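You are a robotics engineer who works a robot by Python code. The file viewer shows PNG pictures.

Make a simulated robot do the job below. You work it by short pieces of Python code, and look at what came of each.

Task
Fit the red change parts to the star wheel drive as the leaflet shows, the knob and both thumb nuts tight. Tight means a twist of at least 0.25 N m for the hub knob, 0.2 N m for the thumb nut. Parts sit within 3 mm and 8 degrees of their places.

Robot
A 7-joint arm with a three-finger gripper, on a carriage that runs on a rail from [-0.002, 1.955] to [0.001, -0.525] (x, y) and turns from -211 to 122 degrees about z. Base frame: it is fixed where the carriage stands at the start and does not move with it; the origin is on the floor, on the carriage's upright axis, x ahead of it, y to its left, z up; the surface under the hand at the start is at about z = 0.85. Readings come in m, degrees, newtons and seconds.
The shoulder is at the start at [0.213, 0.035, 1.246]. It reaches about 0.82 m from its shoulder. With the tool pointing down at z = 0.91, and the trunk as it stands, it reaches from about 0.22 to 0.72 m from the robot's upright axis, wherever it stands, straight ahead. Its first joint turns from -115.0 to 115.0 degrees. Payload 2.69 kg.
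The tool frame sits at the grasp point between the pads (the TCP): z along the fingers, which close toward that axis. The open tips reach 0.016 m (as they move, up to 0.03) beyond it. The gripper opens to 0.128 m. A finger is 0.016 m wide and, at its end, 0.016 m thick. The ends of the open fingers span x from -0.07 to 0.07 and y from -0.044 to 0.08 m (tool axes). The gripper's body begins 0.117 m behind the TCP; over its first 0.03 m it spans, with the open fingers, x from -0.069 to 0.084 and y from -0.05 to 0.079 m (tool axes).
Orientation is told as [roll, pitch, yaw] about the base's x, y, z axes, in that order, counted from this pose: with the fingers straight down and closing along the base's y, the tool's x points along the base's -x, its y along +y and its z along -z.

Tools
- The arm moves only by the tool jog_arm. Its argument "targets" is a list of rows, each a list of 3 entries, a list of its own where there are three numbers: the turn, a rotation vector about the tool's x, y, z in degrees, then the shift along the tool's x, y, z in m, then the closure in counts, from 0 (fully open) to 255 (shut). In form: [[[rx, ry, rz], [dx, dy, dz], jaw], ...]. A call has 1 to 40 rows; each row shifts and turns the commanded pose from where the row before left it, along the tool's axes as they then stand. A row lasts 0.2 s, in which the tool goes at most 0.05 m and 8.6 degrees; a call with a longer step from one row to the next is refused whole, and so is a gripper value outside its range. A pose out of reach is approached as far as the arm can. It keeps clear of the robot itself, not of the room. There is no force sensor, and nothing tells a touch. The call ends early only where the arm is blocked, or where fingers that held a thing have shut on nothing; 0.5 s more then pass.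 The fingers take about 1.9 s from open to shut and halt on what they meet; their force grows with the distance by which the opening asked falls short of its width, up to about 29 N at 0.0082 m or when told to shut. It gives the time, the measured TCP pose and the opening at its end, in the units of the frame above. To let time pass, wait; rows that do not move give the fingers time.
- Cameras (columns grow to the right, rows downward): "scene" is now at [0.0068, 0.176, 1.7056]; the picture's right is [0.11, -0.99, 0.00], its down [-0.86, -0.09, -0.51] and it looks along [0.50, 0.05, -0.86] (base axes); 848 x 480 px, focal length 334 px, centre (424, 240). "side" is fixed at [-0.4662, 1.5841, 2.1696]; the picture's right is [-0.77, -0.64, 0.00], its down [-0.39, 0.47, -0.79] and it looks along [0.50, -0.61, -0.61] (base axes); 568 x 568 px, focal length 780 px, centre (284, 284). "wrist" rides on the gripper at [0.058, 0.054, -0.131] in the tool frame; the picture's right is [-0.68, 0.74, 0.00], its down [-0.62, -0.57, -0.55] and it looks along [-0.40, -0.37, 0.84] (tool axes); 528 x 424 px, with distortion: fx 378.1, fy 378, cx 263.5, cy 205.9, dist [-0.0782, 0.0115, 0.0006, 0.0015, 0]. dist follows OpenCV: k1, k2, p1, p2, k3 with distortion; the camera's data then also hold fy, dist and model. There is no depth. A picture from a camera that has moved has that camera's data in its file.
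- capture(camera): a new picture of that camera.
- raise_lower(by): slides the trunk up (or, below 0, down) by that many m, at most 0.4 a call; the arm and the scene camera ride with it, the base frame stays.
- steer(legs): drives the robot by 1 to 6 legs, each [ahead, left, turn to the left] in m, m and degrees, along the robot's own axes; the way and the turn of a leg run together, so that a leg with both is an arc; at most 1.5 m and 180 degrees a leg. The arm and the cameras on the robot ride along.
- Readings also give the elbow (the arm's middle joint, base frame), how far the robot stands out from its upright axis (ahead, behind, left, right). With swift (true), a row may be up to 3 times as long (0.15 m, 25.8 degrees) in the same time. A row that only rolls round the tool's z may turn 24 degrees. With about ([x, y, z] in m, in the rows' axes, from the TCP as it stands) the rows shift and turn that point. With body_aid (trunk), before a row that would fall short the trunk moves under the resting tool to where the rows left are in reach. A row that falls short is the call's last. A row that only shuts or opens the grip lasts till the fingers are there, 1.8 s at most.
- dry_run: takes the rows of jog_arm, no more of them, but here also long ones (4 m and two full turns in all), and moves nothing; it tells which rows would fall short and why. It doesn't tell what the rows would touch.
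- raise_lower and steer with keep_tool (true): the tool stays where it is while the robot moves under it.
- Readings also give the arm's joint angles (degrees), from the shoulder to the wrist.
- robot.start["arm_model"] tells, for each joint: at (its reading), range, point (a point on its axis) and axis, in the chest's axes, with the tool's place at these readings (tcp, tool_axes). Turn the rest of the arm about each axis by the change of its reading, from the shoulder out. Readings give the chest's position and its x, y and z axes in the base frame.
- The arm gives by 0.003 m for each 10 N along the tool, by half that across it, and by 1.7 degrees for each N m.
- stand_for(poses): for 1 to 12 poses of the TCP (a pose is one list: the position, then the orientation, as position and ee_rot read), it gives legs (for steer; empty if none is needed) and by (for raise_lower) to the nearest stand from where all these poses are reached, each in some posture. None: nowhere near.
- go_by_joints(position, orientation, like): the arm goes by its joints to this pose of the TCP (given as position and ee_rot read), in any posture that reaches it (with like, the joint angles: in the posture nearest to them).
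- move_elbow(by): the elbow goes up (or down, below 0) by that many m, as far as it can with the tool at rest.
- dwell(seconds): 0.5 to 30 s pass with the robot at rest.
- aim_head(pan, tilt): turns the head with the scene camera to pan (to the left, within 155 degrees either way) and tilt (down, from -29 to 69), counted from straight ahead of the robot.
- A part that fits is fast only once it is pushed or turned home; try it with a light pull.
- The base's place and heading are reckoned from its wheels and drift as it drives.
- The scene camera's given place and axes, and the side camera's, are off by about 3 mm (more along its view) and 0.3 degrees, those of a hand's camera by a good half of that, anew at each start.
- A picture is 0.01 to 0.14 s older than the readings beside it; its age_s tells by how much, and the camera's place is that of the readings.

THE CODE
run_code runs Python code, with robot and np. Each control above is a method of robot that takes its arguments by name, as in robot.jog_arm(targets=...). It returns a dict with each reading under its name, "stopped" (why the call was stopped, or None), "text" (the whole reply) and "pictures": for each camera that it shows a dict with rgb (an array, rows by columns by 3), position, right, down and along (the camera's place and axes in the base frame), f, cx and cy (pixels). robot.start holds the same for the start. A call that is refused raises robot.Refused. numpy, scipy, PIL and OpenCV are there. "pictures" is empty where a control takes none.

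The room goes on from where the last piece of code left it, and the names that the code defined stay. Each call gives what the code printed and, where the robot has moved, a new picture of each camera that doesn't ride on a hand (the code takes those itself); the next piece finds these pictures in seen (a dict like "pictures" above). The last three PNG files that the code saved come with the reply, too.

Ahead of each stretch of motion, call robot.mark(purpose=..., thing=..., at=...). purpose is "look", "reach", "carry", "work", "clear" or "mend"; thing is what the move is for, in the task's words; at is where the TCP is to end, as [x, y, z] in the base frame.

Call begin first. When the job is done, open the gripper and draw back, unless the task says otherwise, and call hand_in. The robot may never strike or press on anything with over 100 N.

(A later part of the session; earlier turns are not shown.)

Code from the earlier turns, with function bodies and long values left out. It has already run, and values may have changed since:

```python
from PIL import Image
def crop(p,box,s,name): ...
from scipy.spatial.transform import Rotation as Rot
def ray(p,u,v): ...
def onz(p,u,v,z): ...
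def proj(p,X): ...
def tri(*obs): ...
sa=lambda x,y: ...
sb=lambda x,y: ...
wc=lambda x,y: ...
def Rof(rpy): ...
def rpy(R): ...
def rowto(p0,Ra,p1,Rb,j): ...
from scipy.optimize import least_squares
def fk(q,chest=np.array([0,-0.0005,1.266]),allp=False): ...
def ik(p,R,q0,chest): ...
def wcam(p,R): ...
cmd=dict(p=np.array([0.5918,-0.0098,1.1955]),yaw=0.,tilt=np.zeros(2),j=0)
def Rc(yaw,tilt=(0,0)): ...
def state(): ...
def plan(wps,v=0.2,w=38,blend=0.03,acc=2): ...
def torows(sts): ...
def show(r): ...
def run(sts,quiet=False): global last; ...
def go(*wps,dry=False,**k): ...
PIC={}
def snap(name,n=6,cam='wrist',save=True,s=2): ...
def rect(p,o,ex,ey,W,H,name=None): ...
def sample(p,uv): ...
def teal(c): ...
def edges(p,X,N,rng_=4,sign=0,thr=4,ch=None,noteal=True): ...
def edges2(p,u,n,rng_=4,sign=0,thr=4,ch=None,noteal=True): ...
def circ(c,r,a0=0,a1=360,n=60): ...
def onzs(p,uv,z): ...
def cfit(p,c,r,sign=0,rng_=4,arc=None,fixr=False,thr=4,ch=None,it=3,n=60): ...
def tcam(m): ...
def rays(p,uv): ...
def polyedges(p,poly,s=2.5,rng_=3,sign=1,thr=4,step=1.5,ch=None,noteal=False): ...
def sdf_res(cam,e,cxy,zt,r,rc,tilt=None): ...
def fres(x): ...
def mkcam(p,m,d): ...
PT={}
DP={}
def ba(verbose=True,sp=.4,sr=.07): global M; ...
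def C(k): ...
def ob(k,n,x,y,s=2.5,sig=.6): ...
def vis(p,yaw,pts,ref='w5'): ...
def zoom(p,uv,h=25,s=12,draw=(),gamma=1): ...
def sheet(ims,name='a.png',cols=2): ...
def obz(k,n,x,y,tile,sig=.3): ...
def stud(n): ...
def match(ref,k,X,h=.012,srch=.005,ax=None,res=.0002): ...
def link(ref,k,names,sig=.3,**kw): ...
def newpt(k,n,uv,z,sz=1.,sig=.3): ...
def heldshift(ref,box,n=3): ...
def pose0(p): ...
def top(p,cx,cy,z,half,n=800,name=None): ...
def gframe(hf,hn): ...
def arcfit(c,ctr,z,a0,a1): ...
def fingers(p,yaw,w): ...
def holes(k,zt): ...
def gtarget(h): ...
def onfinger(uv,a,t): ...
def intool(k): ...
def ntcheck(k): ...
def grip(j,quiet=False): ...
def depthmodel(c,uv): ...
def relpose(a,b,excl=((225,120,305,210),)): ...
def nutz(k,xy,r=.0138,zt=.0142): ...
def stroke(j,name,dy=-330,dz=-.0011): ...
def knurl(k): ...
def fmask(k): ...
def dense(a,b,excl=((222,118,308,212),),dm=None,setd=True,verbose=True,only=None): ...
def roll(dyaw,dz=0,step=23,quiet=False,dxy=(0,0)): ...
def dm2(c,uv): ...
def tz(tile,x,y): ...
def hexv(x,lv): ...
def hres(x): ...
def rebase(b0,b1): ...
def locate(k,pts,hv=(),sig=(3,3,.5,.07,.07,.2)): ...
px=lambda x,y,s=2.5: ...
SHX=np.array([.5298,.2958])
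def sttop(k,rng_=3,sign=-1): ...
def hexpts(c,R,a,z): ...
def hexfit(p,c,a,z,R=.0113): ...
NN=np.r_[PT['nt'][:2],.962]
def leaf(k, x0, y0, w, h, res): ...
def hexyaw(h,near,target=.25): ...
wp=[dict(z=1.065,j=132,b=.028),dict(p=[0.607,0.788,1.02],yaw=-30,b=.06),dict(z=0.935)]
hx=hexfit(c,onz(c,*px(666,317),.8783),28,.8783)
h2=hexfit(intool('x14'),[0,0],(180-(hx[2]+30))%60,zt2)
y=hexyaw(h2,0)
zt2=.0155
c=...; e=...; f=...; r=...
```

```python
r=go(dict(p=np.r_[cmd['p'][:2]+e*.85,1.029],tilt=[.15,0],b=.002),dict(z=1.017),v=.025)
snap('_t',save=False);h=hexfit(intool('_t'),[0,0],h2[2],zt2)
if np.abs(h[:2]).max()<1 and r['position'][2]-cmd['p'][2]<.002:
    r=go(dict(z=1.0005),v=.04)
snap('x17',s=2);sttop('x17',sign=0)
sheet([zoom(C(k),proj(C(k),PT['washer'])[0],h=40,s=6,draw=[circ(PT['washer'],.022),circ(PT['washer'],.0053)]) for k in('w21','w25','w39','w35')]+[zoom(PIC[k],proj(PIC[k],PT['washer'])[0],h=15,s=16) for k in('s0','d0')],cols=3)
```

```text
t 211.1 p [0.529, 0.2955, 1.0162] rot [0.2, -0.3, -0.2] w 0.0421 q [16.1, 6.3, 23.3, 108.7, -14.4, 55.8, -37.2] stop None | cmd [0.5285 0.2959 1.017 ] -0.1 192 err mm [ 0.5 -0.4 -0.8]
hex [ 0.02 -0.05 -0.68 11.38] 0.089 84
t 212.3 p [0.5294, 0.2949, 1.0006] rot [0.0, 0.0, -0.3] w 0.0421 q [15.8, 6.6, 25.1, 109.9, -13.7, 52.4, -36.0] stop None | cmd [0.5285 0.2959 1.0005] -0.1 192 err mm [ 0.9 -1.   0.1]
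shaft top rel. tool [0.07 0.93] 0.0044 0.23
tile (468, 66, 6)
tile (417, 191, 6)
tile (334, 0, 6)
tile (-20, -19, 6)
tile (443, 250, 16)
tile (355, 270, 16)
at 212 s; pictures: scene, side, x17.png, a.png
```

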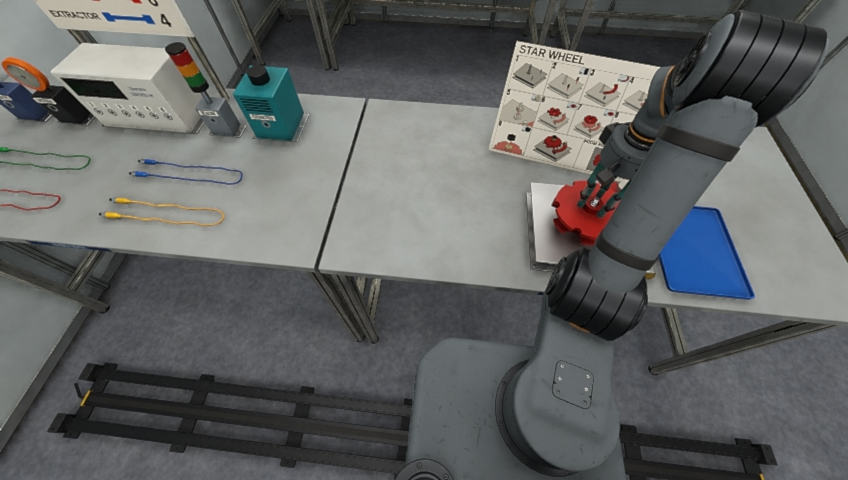

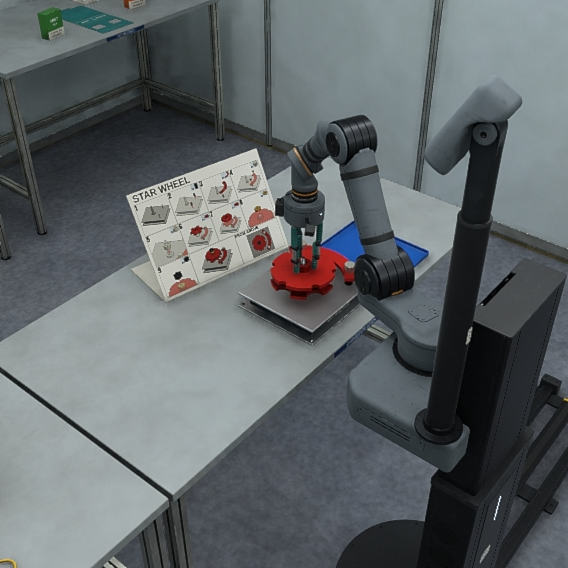

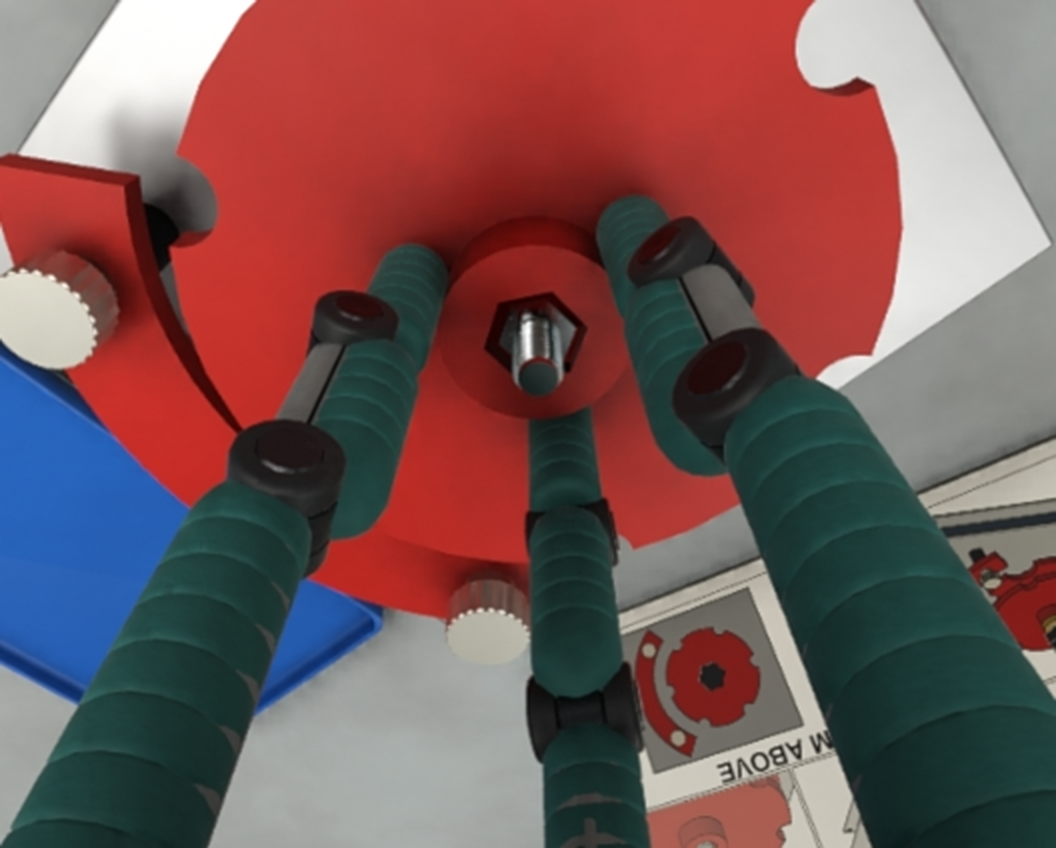

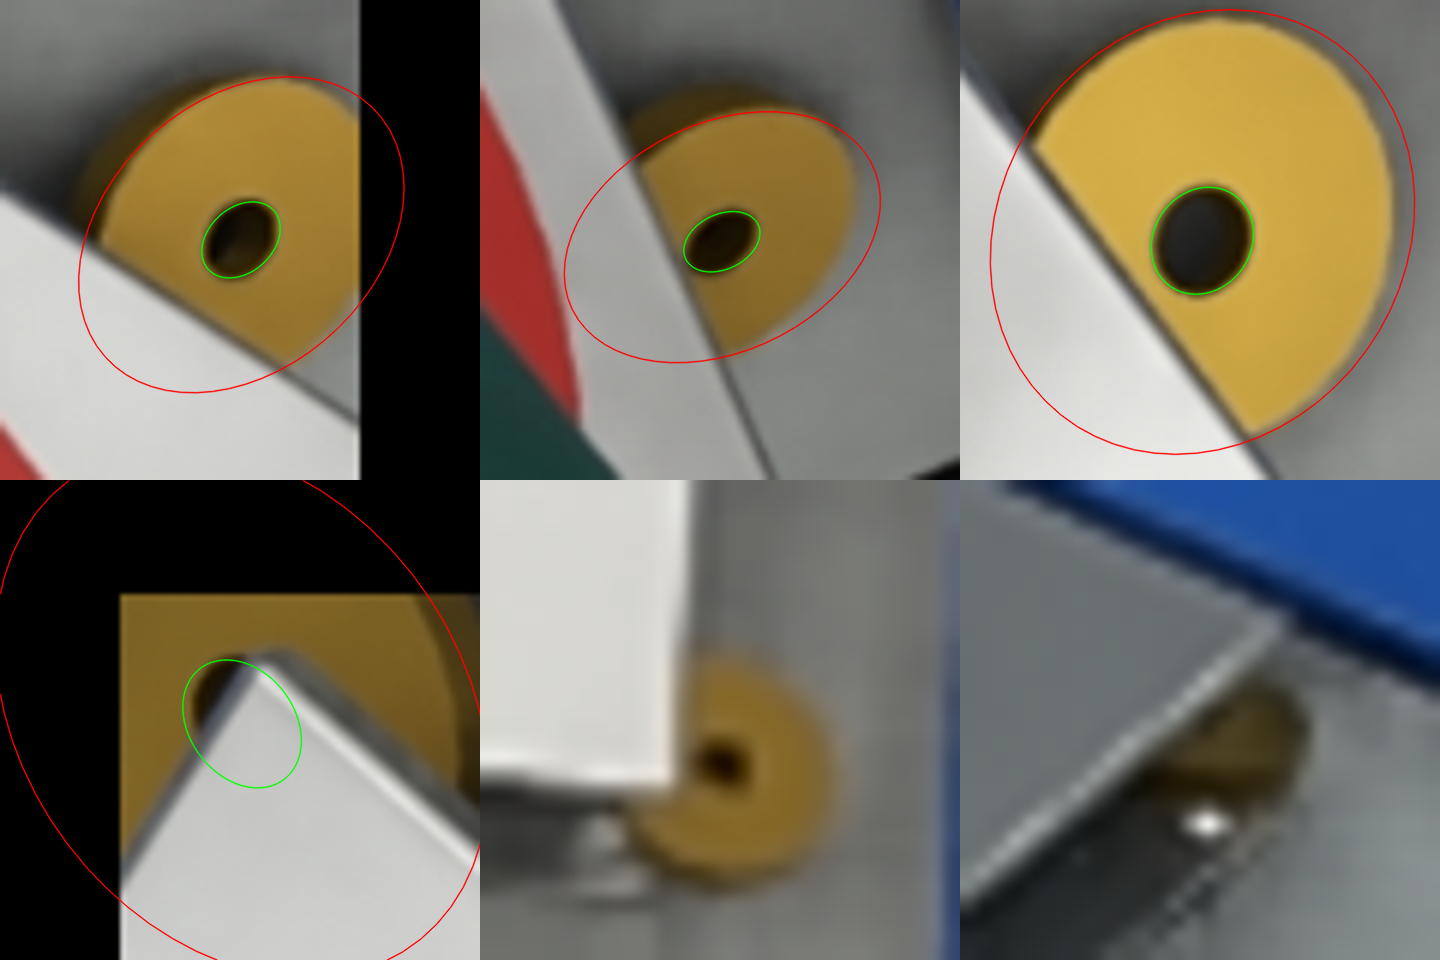

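```python
def tcirc(x,R,dz=0,n=90):
    Rm=Rot.from_rotvec([x[3],x[4],0],degrees=True).as_matrix();return (circ([0,0,dz],R,n=n))@Rm.T+np.array(x[:3])/1000
def planehit(c,e,x,dz=0):
    Rm=Rot.from_rotvec([x[3],x[4],0],degrees=True).as_matrix();o=np.array(x[:3])/1000+Rm[:,2]*dz;d=rays(c,e)
    X=c['position']+d*(((o-c['position'])@Rm[:,2])/(d@Rm[:,2]))[:,None];return (X-o)@Rm
x=np.array([429.5,125.1,861.5,8,0,20.5]);ks=('w21','w25','w32','w37','w39','w41')
for it in range(3):
    E=[(k,edges(C(k),tcirc(x,x[5]/1000),tcirc(x,x[5]/1000+.001),2.5,-1,6,(1,0,-.3)),edges(C(k),tcirc(x,.0053),tcirc(x,.0063),2,1,6,(1,0,-.5))) for k in ks]
    f=least_squares(lambda x:np.concatenate([np.r_[np.linalg.norm(planehit(C(k),a,x),axis=1)*1000-x[5],(np.linalg.norm(planehit(C(k),b,x),axis=1)*1000-5.3)*.5] for k,a,b in E]),x,loss='cauchy',f_scale=.2);x=f.x
print(x,np.median(np.abs(f.fun)));WX=x
sheet([zoom(C(k),proj(C(k),PT['washer'])[0],h=40,s=6,draw=[tcirc(x,x[5]/1000),tcirc(x,x[5]/1000,-.008)]) for k in('w21','w25','w39')],cols=3)
sheet([(top(C(k),.56,.11,.885,.05,500),k) for k in('w6','w7','w25','w11','w29','w42')],'b.png',cols=3)
im=np.array(Image.open('b.png'));Image.fromarray((255*(im/255)**.5).astype(np.uint8)).save('b.png')
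c=C('w35');print('foot corner',onz(c,*px(172,5),.853),onz(c,*px(172,5),.85),'bolt',onz(c,*px(180,68),.858))
c=C('x6');print('foot corner',onz(c,*px(1036,205),.854),onz(c,*px(1085,246),.8993))
c=C('x15');print('tray',[onz(c,*px(*q),.861) for q in((0,291),(150,404),(290,520),(497,680))])
c=C('x5');print('tray',[onz(c,*px(*q,2),.861) for q in((385,544),(520,529),(790,478),(368,562))])
c=C('w37');print('tray before',[onz(c,*px(*q),.861) for q in((1033,0),(1075,60),(1135,75))])
```

```text
[429.5558 125.1105 861.4738  11.8174   0.0904  21.0566] 0.05519897766276838
tile (468, 66, 6)
tile (417, 191, 6)
tile (334, 0, 6)
tile w6
tile w7
tile w25
tile w11
tile w29
tile w42
foot corner [0.4061 0.1364 0.853 ] [0.4073 0.1356 0.85  ] bolt [0.4135 0.1459 0.858 ]
foot corner [0.6554 0.4135 0.854 ] [0.6552 0.4135 0.8993]
tray [array([0.3925, 0.0889, 0.861 ]), array([0.4572, 0.0896, 0.861 ]), array([0.5272, 0.0854, 0.861 ]), array([0.6459, 0.0819, 0.861 ])]
tray [array([0.3983, 0.0895, 0.861 ]), array([0.4776, 0.0836, 0.861 ]), array([0.6302, 0.0865, 0.861 ]), array([0.3836, 0.0778, 0.861 ])]
tray before [array([0.4211, 0.0854, 0.861 ]), array([0.3996, 0.0846, 0.861 ]), array([0.3844, 0.0733, 0.861 ])]
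at 212 s; pictures: a.png, b.png
```

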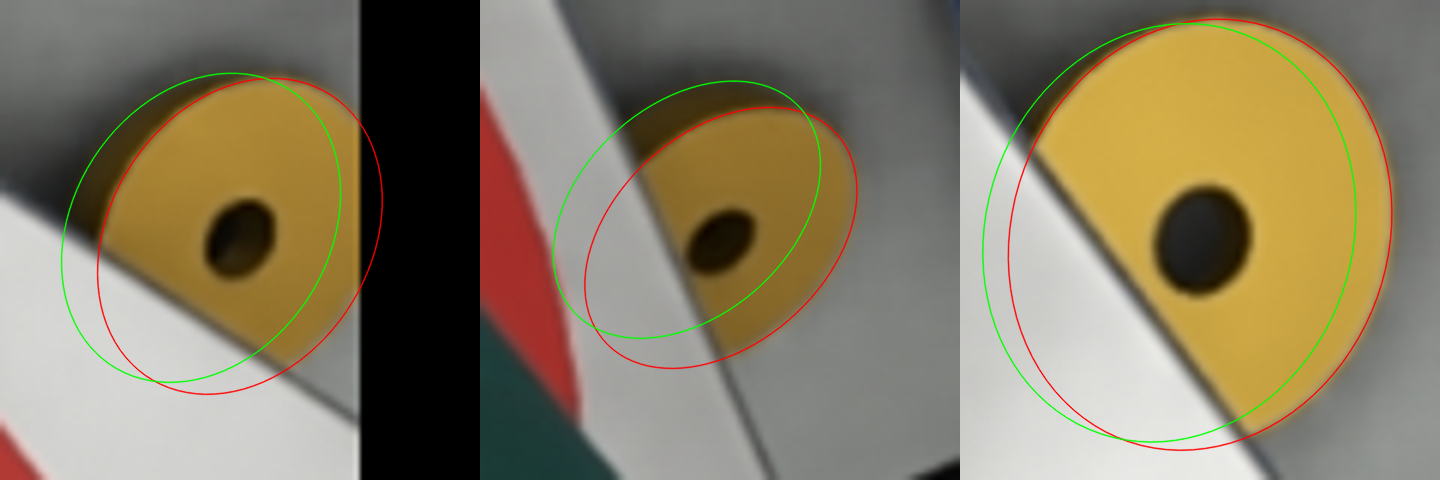

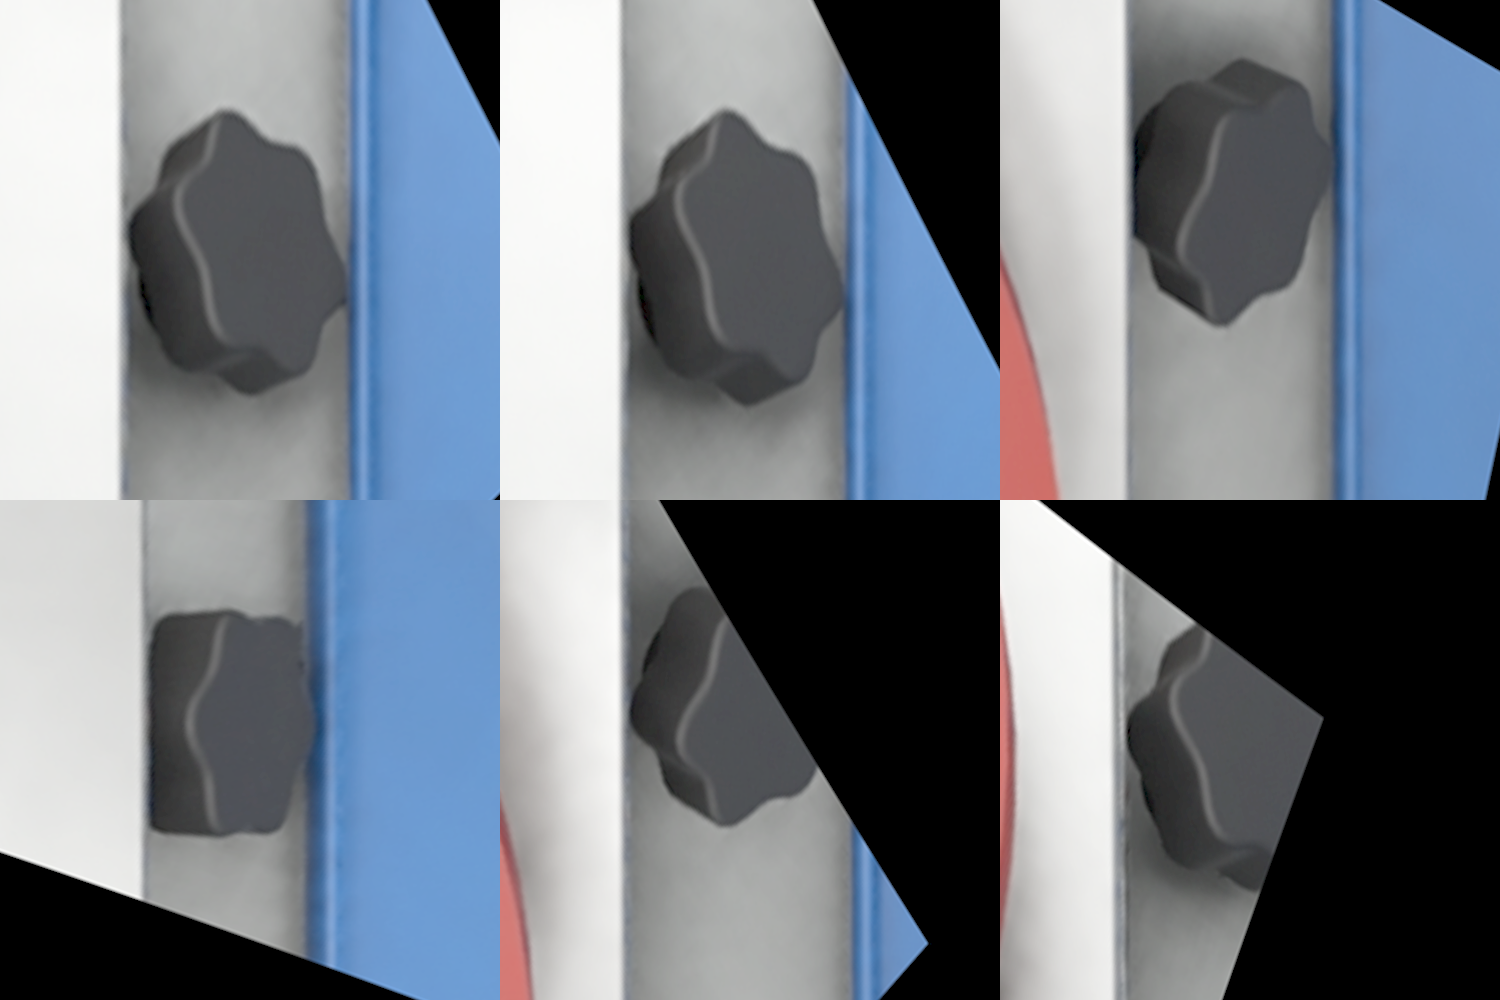

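```python
KL={'w6':[(181,200),(226,112),(305,155),(345,290),(305,368),(225,338)],'w25':[(183,248),(232,108),(303,85),(331,165),(292,283),(220,322)],'w11':[(192,222),(232,113),(290,120),(314,220),(278,328),(222,332)]}
KO={k:proj(C(k),[[.61-v*.0002,.16-u*.0002,.885] for u,v in L]) for k,L in KL.items()}
def kR(x): return Rot.from_rotvec([x[3],x[4],0],degrees=True).as_matrix()@Rot.from_euler('z',x[5],degrees=True).as_matrix()
def ktips(x): a=np.radians(90-60*np.arange(6));return (np.c_[np.cos(a),np.sin(a),0*a]*x[6]@kR(x).T+x[:3])/1000
f=least_squares(lambda x:np.concatenate([(proj(C(k),ktips(x))-uv).ravel() for k,uv in KO.items()]),[565,105,880,35,0,0,24]);KX=f.x;print(KX,f.fun.std());print(ktips(KX))
def kstar(x,dz=0,R=.025,a=.002):
    t=np.radians(np.arange(0,360,3));r_=R-a+a*np.cos(6*(t-np.pi/2));return np.c_[r_*np.cos(t),r_*np.sin(t),0*t+dz]@kR(x).T+x[:3]/1000
sheet([zoom(C(k),proj(C(k),KX[:3]/1000+[0,.005,-.005])[0],h=50,s=5,gamma=.5,draw=[kstar(KX),kstar(KX,-.018),kstar(KX,-.028,.012,0)]) for k in('w7','w25','w11','w29','w42','w13')],cols=3)
sheet([zoom(C(k),proj(C(k),KX[:3]/1000+[0,.005,-.005])[0],h=40,s=6,gamma=.4) for k in('w1','w2','w42')]+[zoom(PIC[k],proj(PIC[k],KX[:3]/1000)[0],h=15,s=16,gamma=.5) for k in('s0',)]+[(leaf('w2',.42,.11,.12,.12,.00025),0),(leaf('w11',.265,.10,.036,.036,.000075),0)],'b.png',cols=3)
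```

```text
[566.014  105.5112 876.906   40.6849  -4.1369   0.475   25.0702] 0.997890472923019
[[0.5652 0.1245 0.8932]
 [0.5873 0.1146 0.8866]
 [0.5881 0.0956 0.8703]
 [0.5668 0.0865 0.8606]
 [0.5448 0.0964 0.8672]
 [0.544  0.1154 0.8835]]
tile (5, 70, 5)
tile (373, 37, 5)
tile (80, 10, 5)
tile (363, -39, 5)
tile (-22, -27, 5)
tile (31, 49, 5)
tile (370, 33, 6)
tile (402, 57, 6)
tile (-12, -17, 6)
tile (453, 207, 16)
tile 0
tile 0
at 212 s; pictures: a.png, b.png
```

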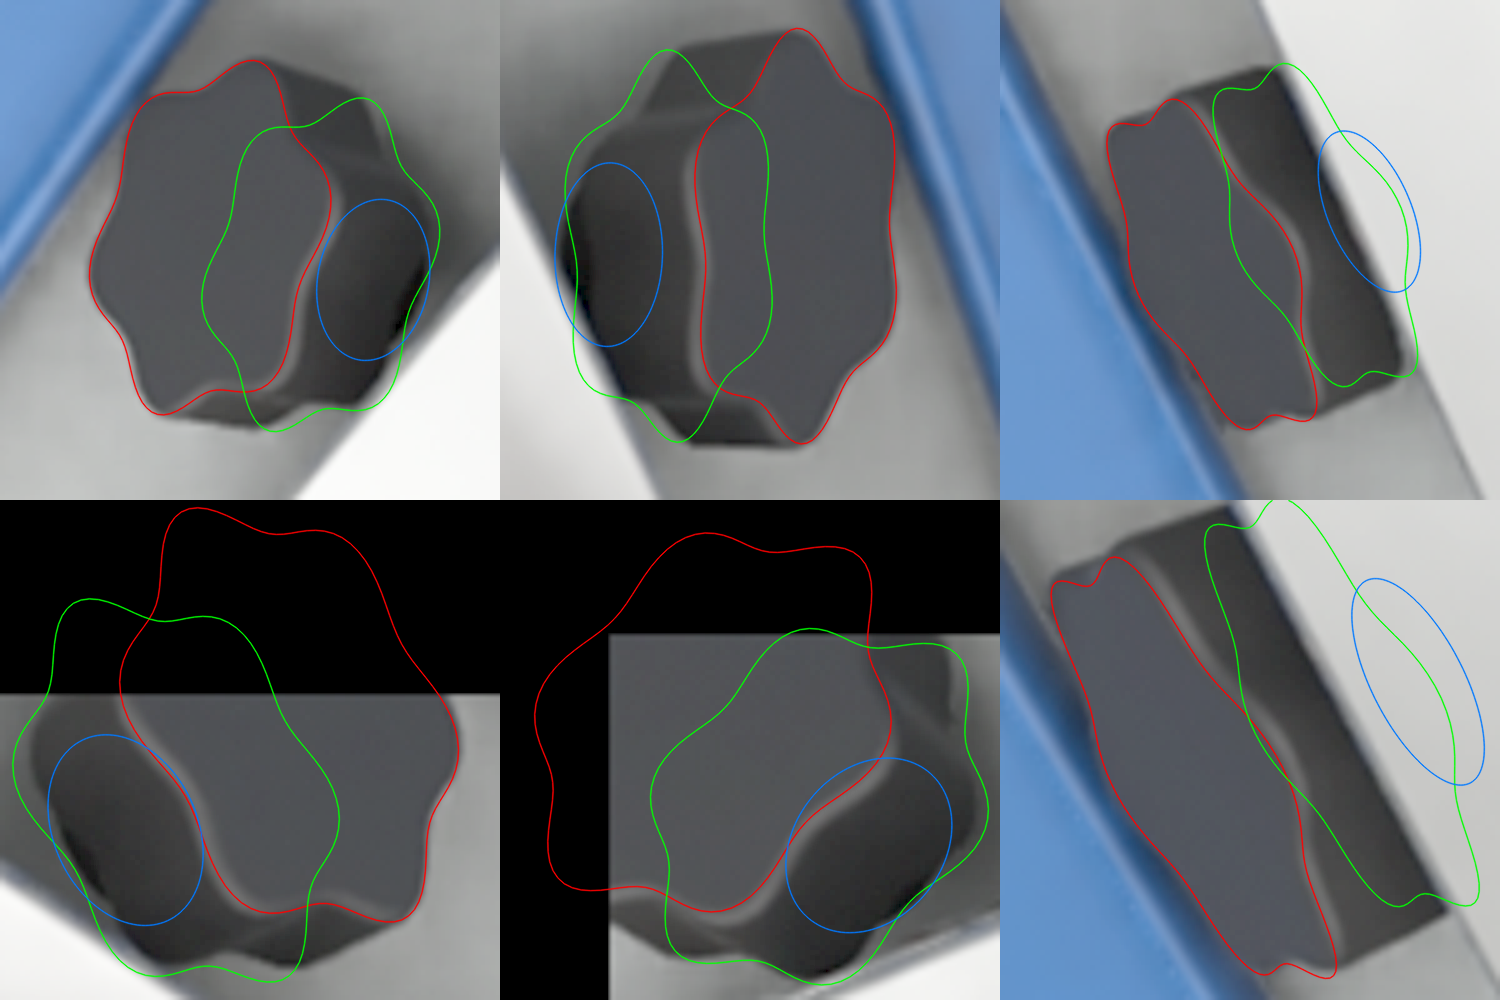

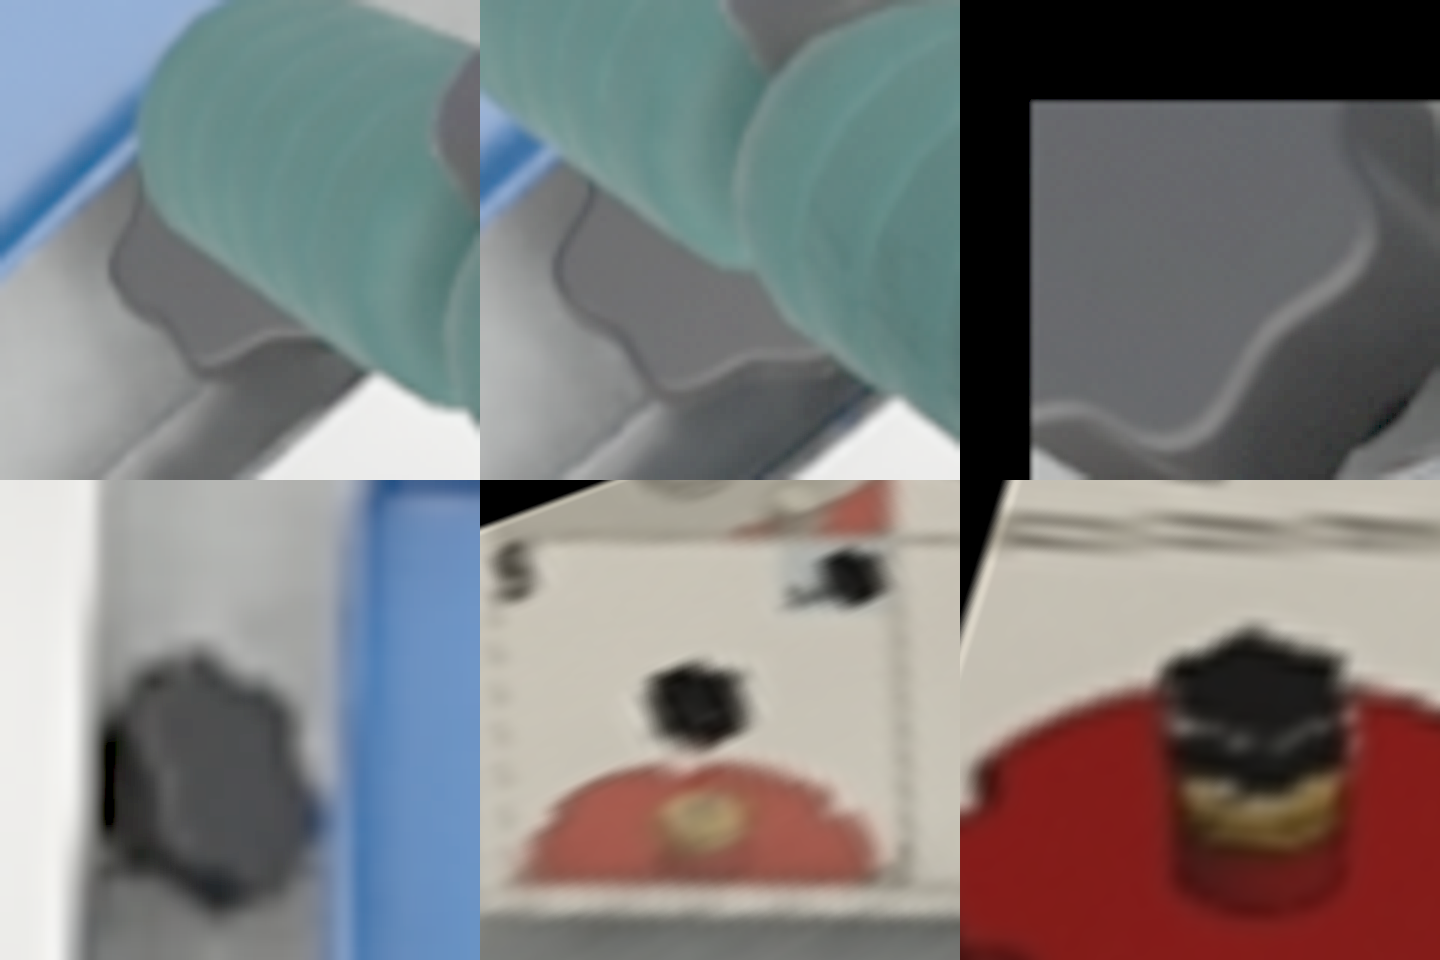

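```python
robot.mark(purpose='clear',thing='upper star wheel',at=[0.529,0.296,1.05])
grip(142,True);snap('x18',save=False);hexfit(intool('x18'),[0,0],h2[2],zt2);hexfit(intool('x17'),[0,0],h2[2],zt2)
robot.mark(purpose='reach',thing='brass washer',at=[0.3935,0.121,0.893])
wp=[dict(z=1.055,b=.015),dict(p=[0.3935,0.119,1.045],yaw=30,tilt=[5,0],b=.03),dict(z=0.942)]
go(*wp,dict(z=.892),dict(p=[.35,.11,.887]),dry=True)
r=go(*wp)
snap('y0',s=2.5);c=C('y0')
sheet([zoom(c,proj(c,PT['washer'])[0],h=70,s=7,draw=[tcirc(WX,.021),tcirc(WX,.021,-.008),[PT['c4']]])],cols=1)
```

```text
hex [-1.09  0.22  0.02 11.46] 0.069 70
hex [-0.09 -0.05 -0.21 11.48] 0.083 70
14 every row is in reach
t 215.8 p [0.3929, 0.1183, 0.9402] rot [4.5, -2.6, 29.9] w 0.0574 q [43.8, 6.8, 33.8, 113.2, -5.7, 43.1, -96.3] stop None | cmd [0.3935 0.119  0.942 ] 30.0 142 err mm [-0.6 -0.7 -1.8]
tile (208, 101, 7)
at 216 s; pictures: scene, side, y0.png, a.png
```

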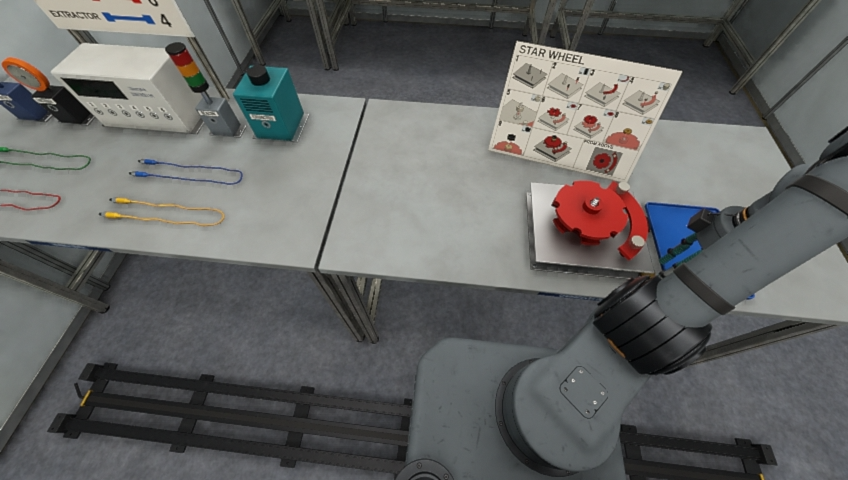

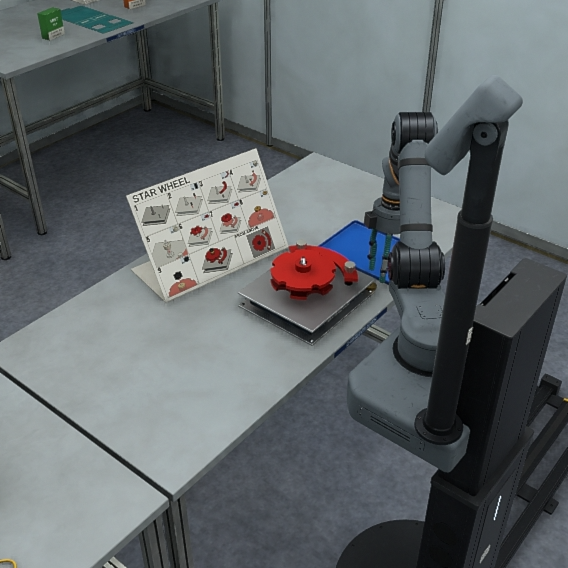

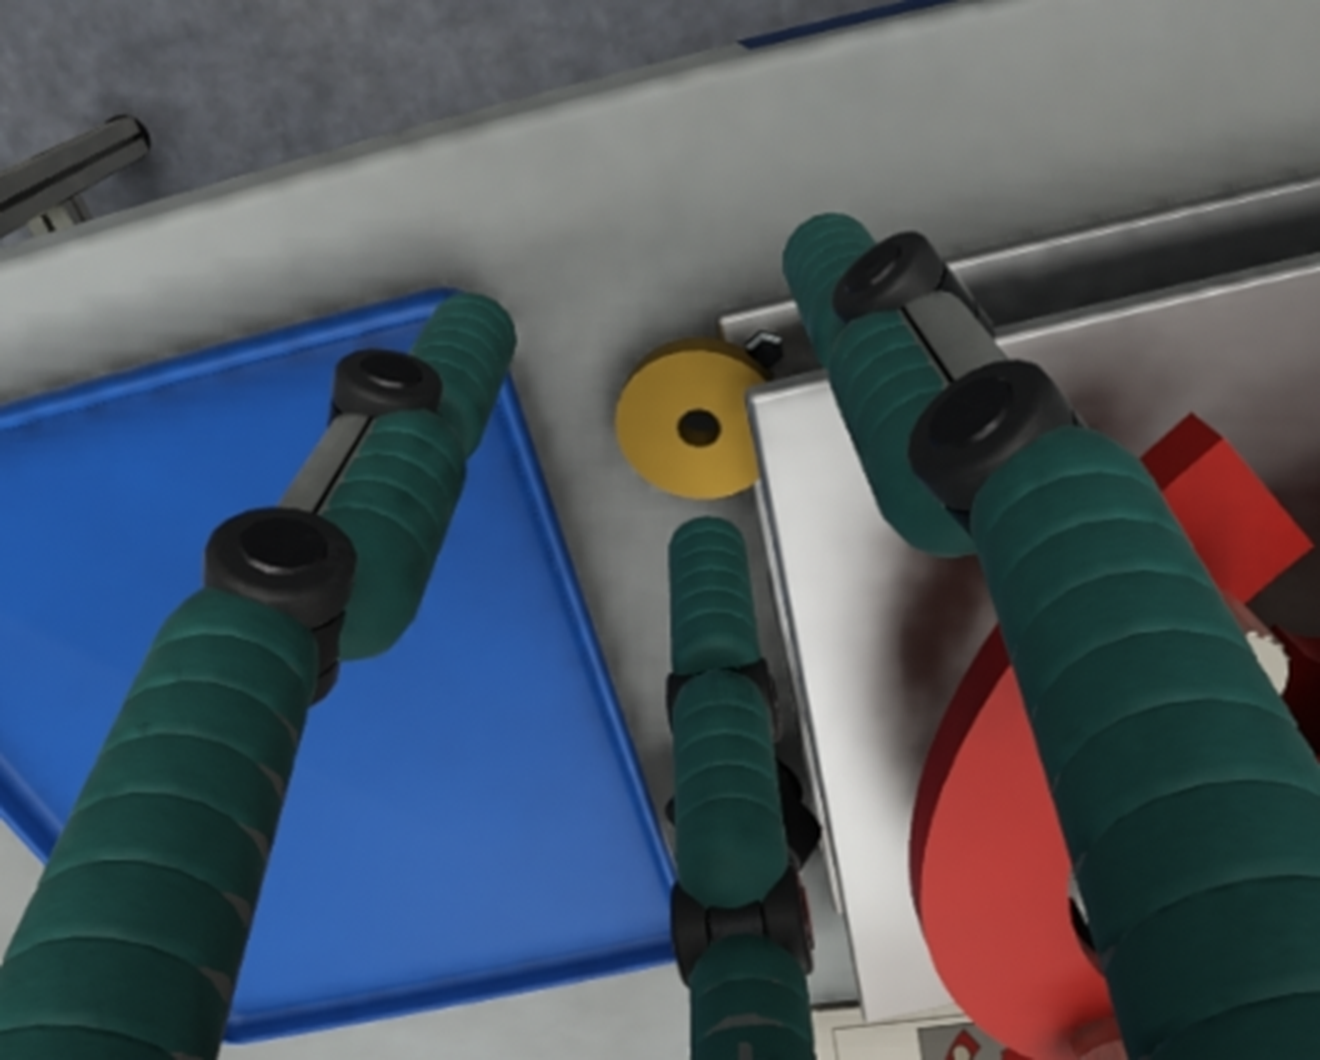

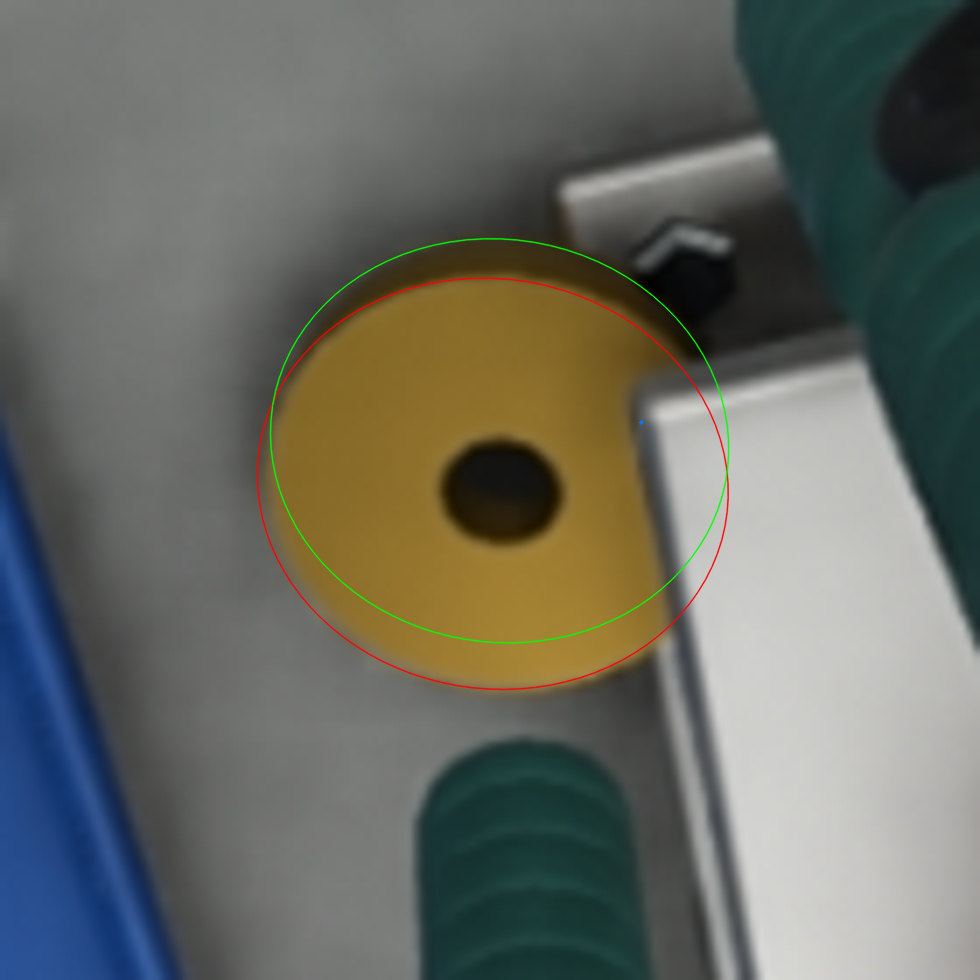

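```python
t_=(208,101,7)
c=locate('y0',[(WX[:3]/1000,tz(t_,502,491),.3),(PT['c4'],tz(t_,645,412),.8),(PT['c3'],px(862,1018),1.5)])
print('tray',[onz(c,*px(*q),.861) for q in((512,378),(585,600),(660,825),(440,287),(200,352),(0,406))]);print('table edge',[onz(c,*px(*q),.85) for q in((300,180),(650,80),(900,15))])
def fingerpts(T,R,w):
    rho=w/2+.008;out=[]
    for a in(90,210,330):
        u=np.array([np.cos(np.radians(a)),np.sin(np.radians(a)),0]);n=np.array([-u[1],u[0],0]);t=np.radians(np.arange(0,360,20));P_=[]
        for z,r_ in [(.0315,.0044),(.0304,.007)]+[(z,.008) for z in np.arange(.028,-.056,-.002)]:
            P_.append(rho*u+r_*(np.outer(np.cos(t),u)+np.outer(np.sin(t),n))+[0,0,z])
        for z in(-.014,-.054):
            for s in np.linspace(-.0108,.0108,5): P_.append((rho+.0075)*u+s*n+.0078*(np.outer(np.cos(t),u)+np.outer(np.sin(t),[0,0,1]))+[0,0,z])
        for z in np.arange(-.014,-.056,-.003): P_.append(np.array([(rho+.013)*u+s*n+[0,0,z] for s in(-.006,0,.006)]))
        out.append(np.vstack(P_)@R.T+T)
    return out
def sdbox(X,lo,hi):
    q=np.maximum(np.array(lo)-X,X-np.array(hi));return np.linalg.norm(np.maximum(q,0),axis=1)+np.minimum(q.max(1),0)
TRAY=dict(x0=.384,y0=.0885,sl=-.012)
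def sdtray(X):
    Y=X[:,:2].copy();Y[:,1]-=TRAY['sl']*(Y[:,0]-.4);d=sdbox(Y,[TRAY['x0']+.01,-.09],[TRAY['x0']+.255,TRAY['y0']-.01])-.01
    return np.minimum(sdbox(np.c_[d,X[:,2]],[-.005,.85],[0,.8625]),sdbox(np.c_[d,X[:,2]],[-1,.85],[0,.854]))
def sdguide(X):
    v=X[:,:2]-SHX;R=np.linalg.norm(v,axis=1);a=np.abs(np.arctan2(v[:,0],-v[:,1]));return sdbox(np.c_[R,(a-np.radians(54))*R,X[:,2]],[.109,-1,.93],[.145,0,.94])
OBST=dict(plate=lambda X:sdbox(X,[.405,.136,.894],[.655,.416,.9]),foot=lambda X:sdbox(X,[.405,.136,.85],[.655,.416,.856]),tray=sdtray,guide=sdguide,table=lambda X:X[:,2]-.85)
def clear(T,R,w,extra={}):
    F=fingerpts(np.array(T),R,w);return {k:[round(float(f(X).min()*1000),1) for X in F] for k,f in {**OBST,**extra}.items()}
Rw=Rc(30,(5,0));tipA=Rw@np.array([-.0367*.866,-.0367*.5,.0315]);print(tipA)
for A in([.4296,.124,.885],[.4296,.124,.862],[.423,.113,.858],[.40,.113,.858],[.388,.114,.858]):
    print(np.array(A)-tipA,clear(np.array(A)-tipA,Rw,.0574))
for X in([.388,.114],[.385,.115],[.392,.114]): print(X,clear(np.r_[X,.882],Rc(30),.0574))
```

```text
locate y0 [ 0.07 -0.93  0.14 -0.01 -0.    0.06] [-0.8 -0.4  1.6  1.   1.5  0.5] [0.3932 0.1176 0.9405] [ 4.47 -2.62 29.95]
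tray [array([0.4049, 0.0844, 0.861 ]), array([0.474 , 0.0839, 0.861 ]), array([0.5732, 0.0832, 0.861 ]), array([0.3793, 0.0754, 0.861 ]), array([0.3795, 0.017 , 0.861 ]), array([ 0.3791, -0.0351,  0.861 ])]
table edge [array([0.351 , 0.0512, 0.85  ]), array([0.3496, 0.1318, 0.85  ]), array([0.3487, 0.1875, 0.85  ])]
[ 0.0367  0.0027 -0.0314]
[0.3929 0.1213 0.9164] {'plate': [22.4, 4.9, 46.0], 'foot': [40.4, 30.4, 54.1], 'tray': [67.2, 36.9, 21.5], 'guide': [53.3, 40.6, 106.0], 'table': [37.4, 34.6, 31.9]}
[0.3929 0.1213 0.8934] {'plate': [22.4, 4.6, 47.6], 'foot': [25.4, 9.3, 46.1], 'tray': [61.3, 27.8, 5.6], 'guide': [55.5, 44.0, 107.6], 'table': [14.4, 11.6, 8.9]}
[0.3863 0.1103 0.8894] {'plate': [28.1, 15.5, 60.7], 'foot': [30.2, 16.6, 58.4], 'tray': [52.6, 16.4, 8.2], 'guide': [67.8, 56.5, 120.7], 'table': [10.4, 7.6, 4.9]}
[0.3633 0.1103 0.8894] {'plate': [50.9, 15.5, 75.4], 'foot': [52.7, 17.0, 73.5], 'tray': [63.6, 16.1, 31.1], 'guide': [85.5, 68.0, 134.9], 'table': [10.4, 7.6, 4.9]}
[0.3513 0.1113 0.8894] {'plate': [62.9, 15.2, 83.8], 'foot': [64.6, 21.1, 82.1], 'tray': [72.0, 17.4, 43.1], 'guide': [94.6, 73.9, 142.0], 'table': [10.4, 7.6, 4.9]}
[0.388, 0.114] {'plate': [25.8, 11.2, 56.4], 'foot': [27.4, 14.1, 56.4], 'tray': [53.4, 17.9, 6.7], 'guide': [60.8, 48.1, 114.0], 'table': [0.5, 0.5, 0.5]}
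[0.385, 0.115] {'plate': [28.8, 10.2, 57.3], 'foot': [30.4, 13.1, 57.3], 'tray': [55.3, 18.9, 9.8], 'guide': [62.5, 48.7, 115.0], 'table': [0.5, 0.5, 0.5]}
[0.392, 0.114] {'plate': [21.8, 11.2, 54.3], 'foot': [23.4, 14.1, 54.3], 'tray': [52.1, 17.9, 2.8], 'guide': [57.8, 46.3, 111.6], 'table': [0.5, 0.5, 0.5]}
at 216 s; pictures: none, as the robot has not moved
```

```python
TRAY.update(x0=.3793,y0=.0848,sl=-.007)
r=go(dict(p=[0.3932,0.1218,0.912],b=.008),dict(z=0.8928),v=.05)
snap('y1',s=2)
robot.mark(purpose='work',thing='slide the brass washer out from under the top plate',at=[0.349,0.112,0.889])
r=go(dict(p=[0.389,0.1125,0.8912],b=.002),dict(p=[0.383,0.1095,0.8882]),v=.025)
snap('y2',s=2)
```

```text
t 217.4 p [0.3925, 0.1224, 0.8921] rot [4.5, -2.6, 29.8] w 0.0574 q [43.1, 7.4, 41.1, 114.7, -1.3, 32.8, -95.2] stop None | cmd [0.3932 0.1218 0.8928] 30.0 142 err mm [-0.7  0.6 -0.7]
t 218.8 p [0.3843, 0.11, 0.8895] rot [4.2, -3.0, 29.9] w 0.0574 q [44.6, 7.9, 41.9, 114.0, -0.9, 32.6, -97.5] stop None | cmd [0.383  0.1095 0.8882] 30.0 142 err mm [1.3 0.5 1.3]
at 219 s; pictures: scene, side, y1.png, y2.png
```

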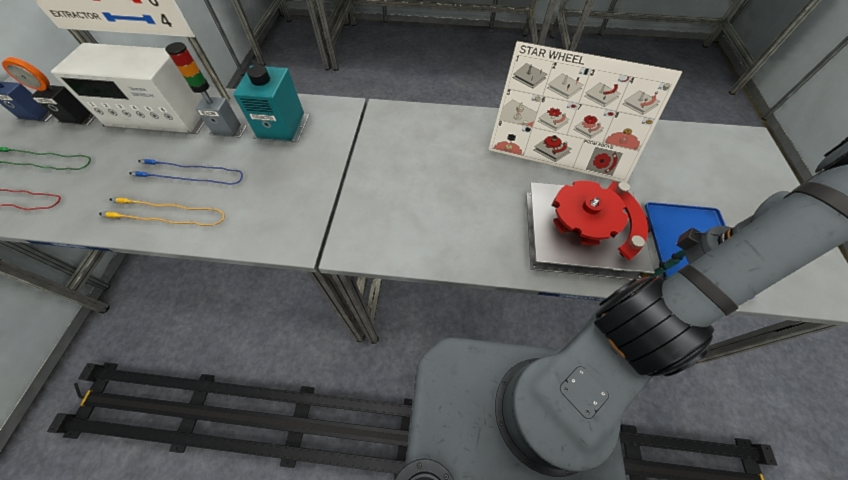

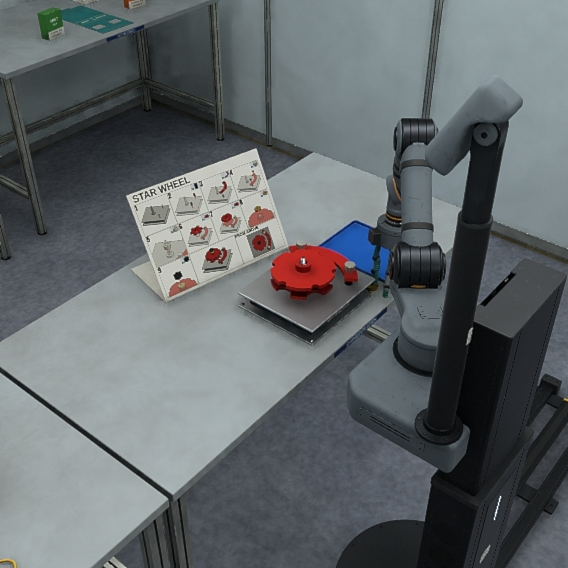

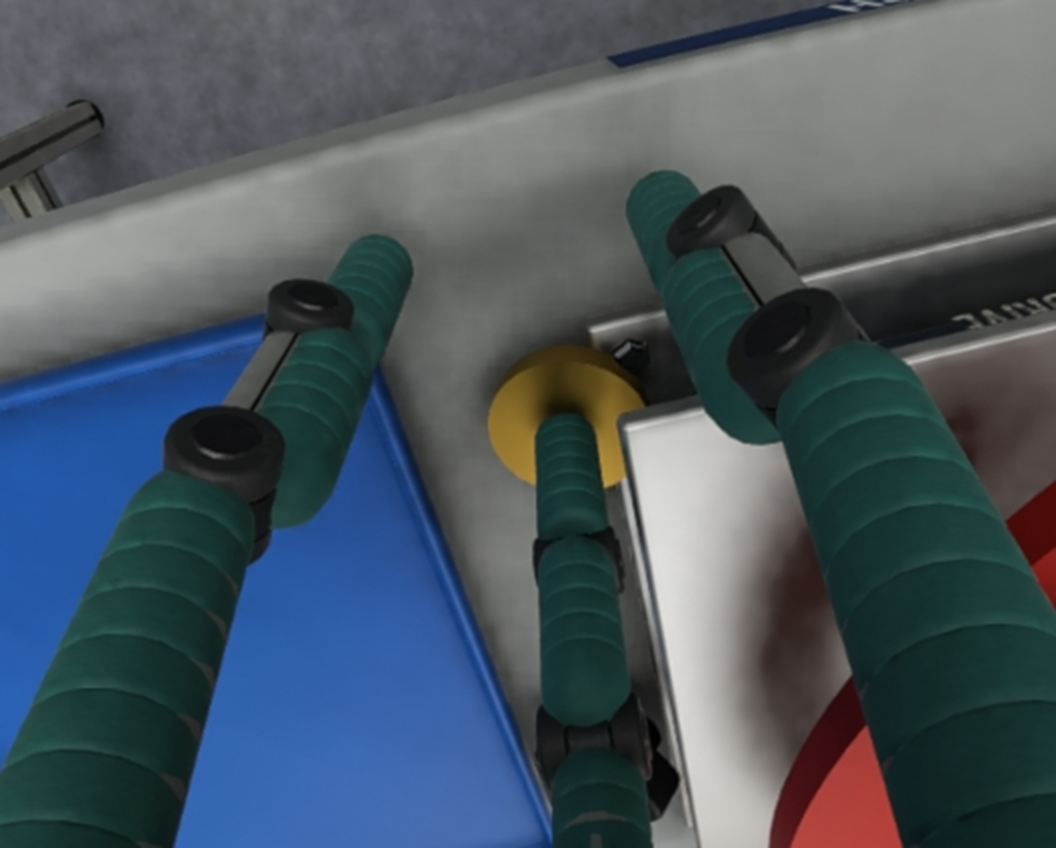

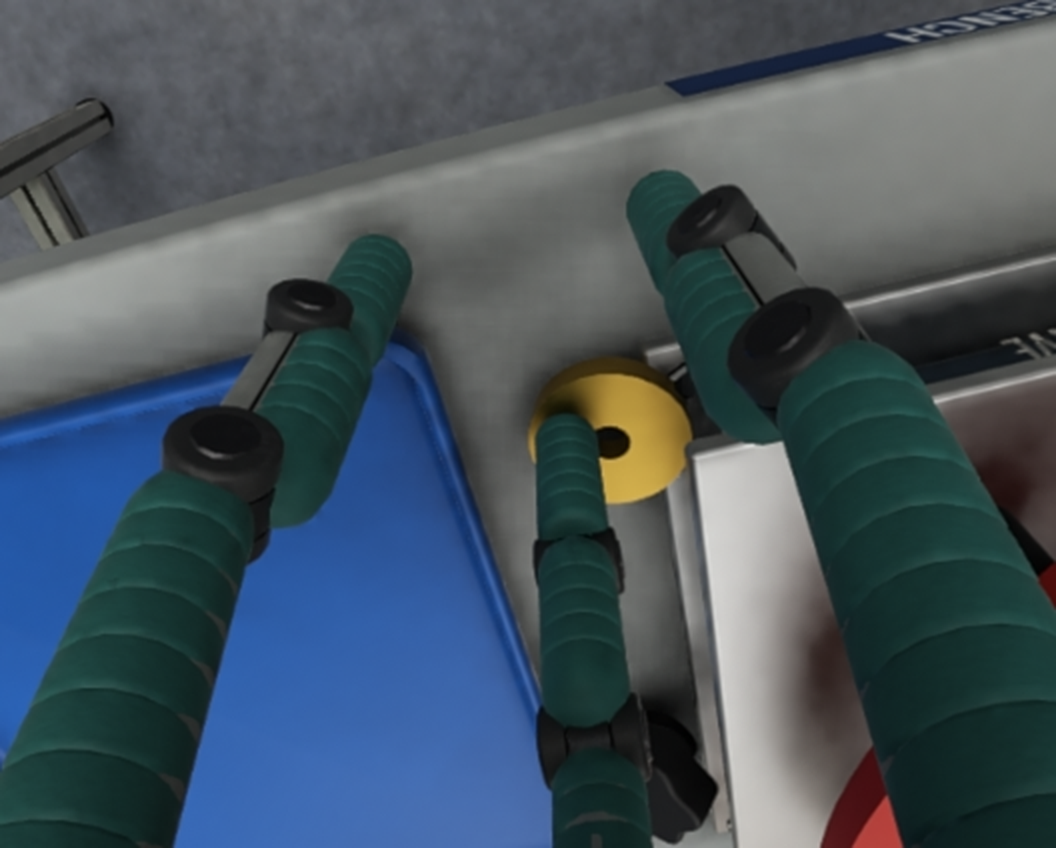

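```python
def wfit(k,x0,fix_z=None):
    x=np.array(x0[:5],float);c=C(k)
    for it,rg in enumerate((6,3,2,2)):
        a=edges(c,tcirc(x,.021),tcirc(x,.022),rg,-1,6,(1,0,-.3));b=edges(c,tcirc(x,.0053),tcirc(x,.0063),min(rg,3),1,6,(1,0,-.5))
        def res(x):
            t=np.radians(np.hypot(x[3],x[4])+1e-6);zz=850+21*np.sin(t)+7.5*np.cos(t)
            return np.r_[np.linalg.norm(planehit(c,a,x),axis=1)*1000-21.05,(np.linalg.norm(planehit(c,b,x),axis=1)*1000-5.3)*.5 if len(b) else [],(x[2]-zz)*.5]
        f=least_squares(res,x,loss='soft_l1',f_scale=.15);x=f.x
    print(k,'washer',x.round(1),np.median(np.abs(f.fun)).round(2),len(a),len(b));return x
FC=onz(C('y0'),*tz((208,101,7),558,185),.856);print(FC)
c=locate('y1',[(FC,px(588,328,2),.6),(PT['c4'],px(624,427,2),.8)]);w1=wfit('y1',WX);print('tip',c['T']+c['R']@[-.0318,-.01835,.0315])
c=locate('y2',[(FC,px(643,352,2),.6),(PT['c4'],px(692,457,2),.8)]);w2=wfit('y2',np.r_[onz(c,*px(611,442,2),.861)*1000,10,0]);print('tip',c['T']+c['R']@[-.0318,-.01835,.0315])
sheet([zoom(C(k),proj(C(k),x[:3]/1000)[0],h=60,s=5,draw=[tcirc(x,.021),tcirc(x,.021,-.008)]) for k,x in(('y1',w1),('y2',w2))]+[zoom(C('y2'),(335,385),h=60,s=5,gamma=.5,draw=[kstar(KX),kstar(KX,-.016),kstar(KX,-.026,.012,0)])],cols=3)
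```

```text
[0.4049 0.1358 0.856 ]
locate y1 [ 0.54 -0.23  0.15 -0.    0.01 -0.  ] [-0.5 -0.9  0.5  1.1] [0.3936 0.1217 0.8925] [ 4.42 -2.6  29.81]
y1 washer [430.1 125.4 861.8  12.   -0.2] 0.05 55 0
tip [0.4303 0.1245 0.8612]
locate y2 [ 0.66 -0.05  0.15  0.    0.01 -0.  ] [-0.2 -0.8  0.3  1.1] [0.385  0.1097 0.889 ] [ 4.16 -2.92 29.92]
y2 washer [426.5 123.  861.1  10.6   0.1] 0.04 64 65
tip [0.422  0.1125 0.8579]
tile (224, 155, 5)
tile (244, 161, 5)
tile (275, 325, 5)
at 219 s; pictures: a.png
```

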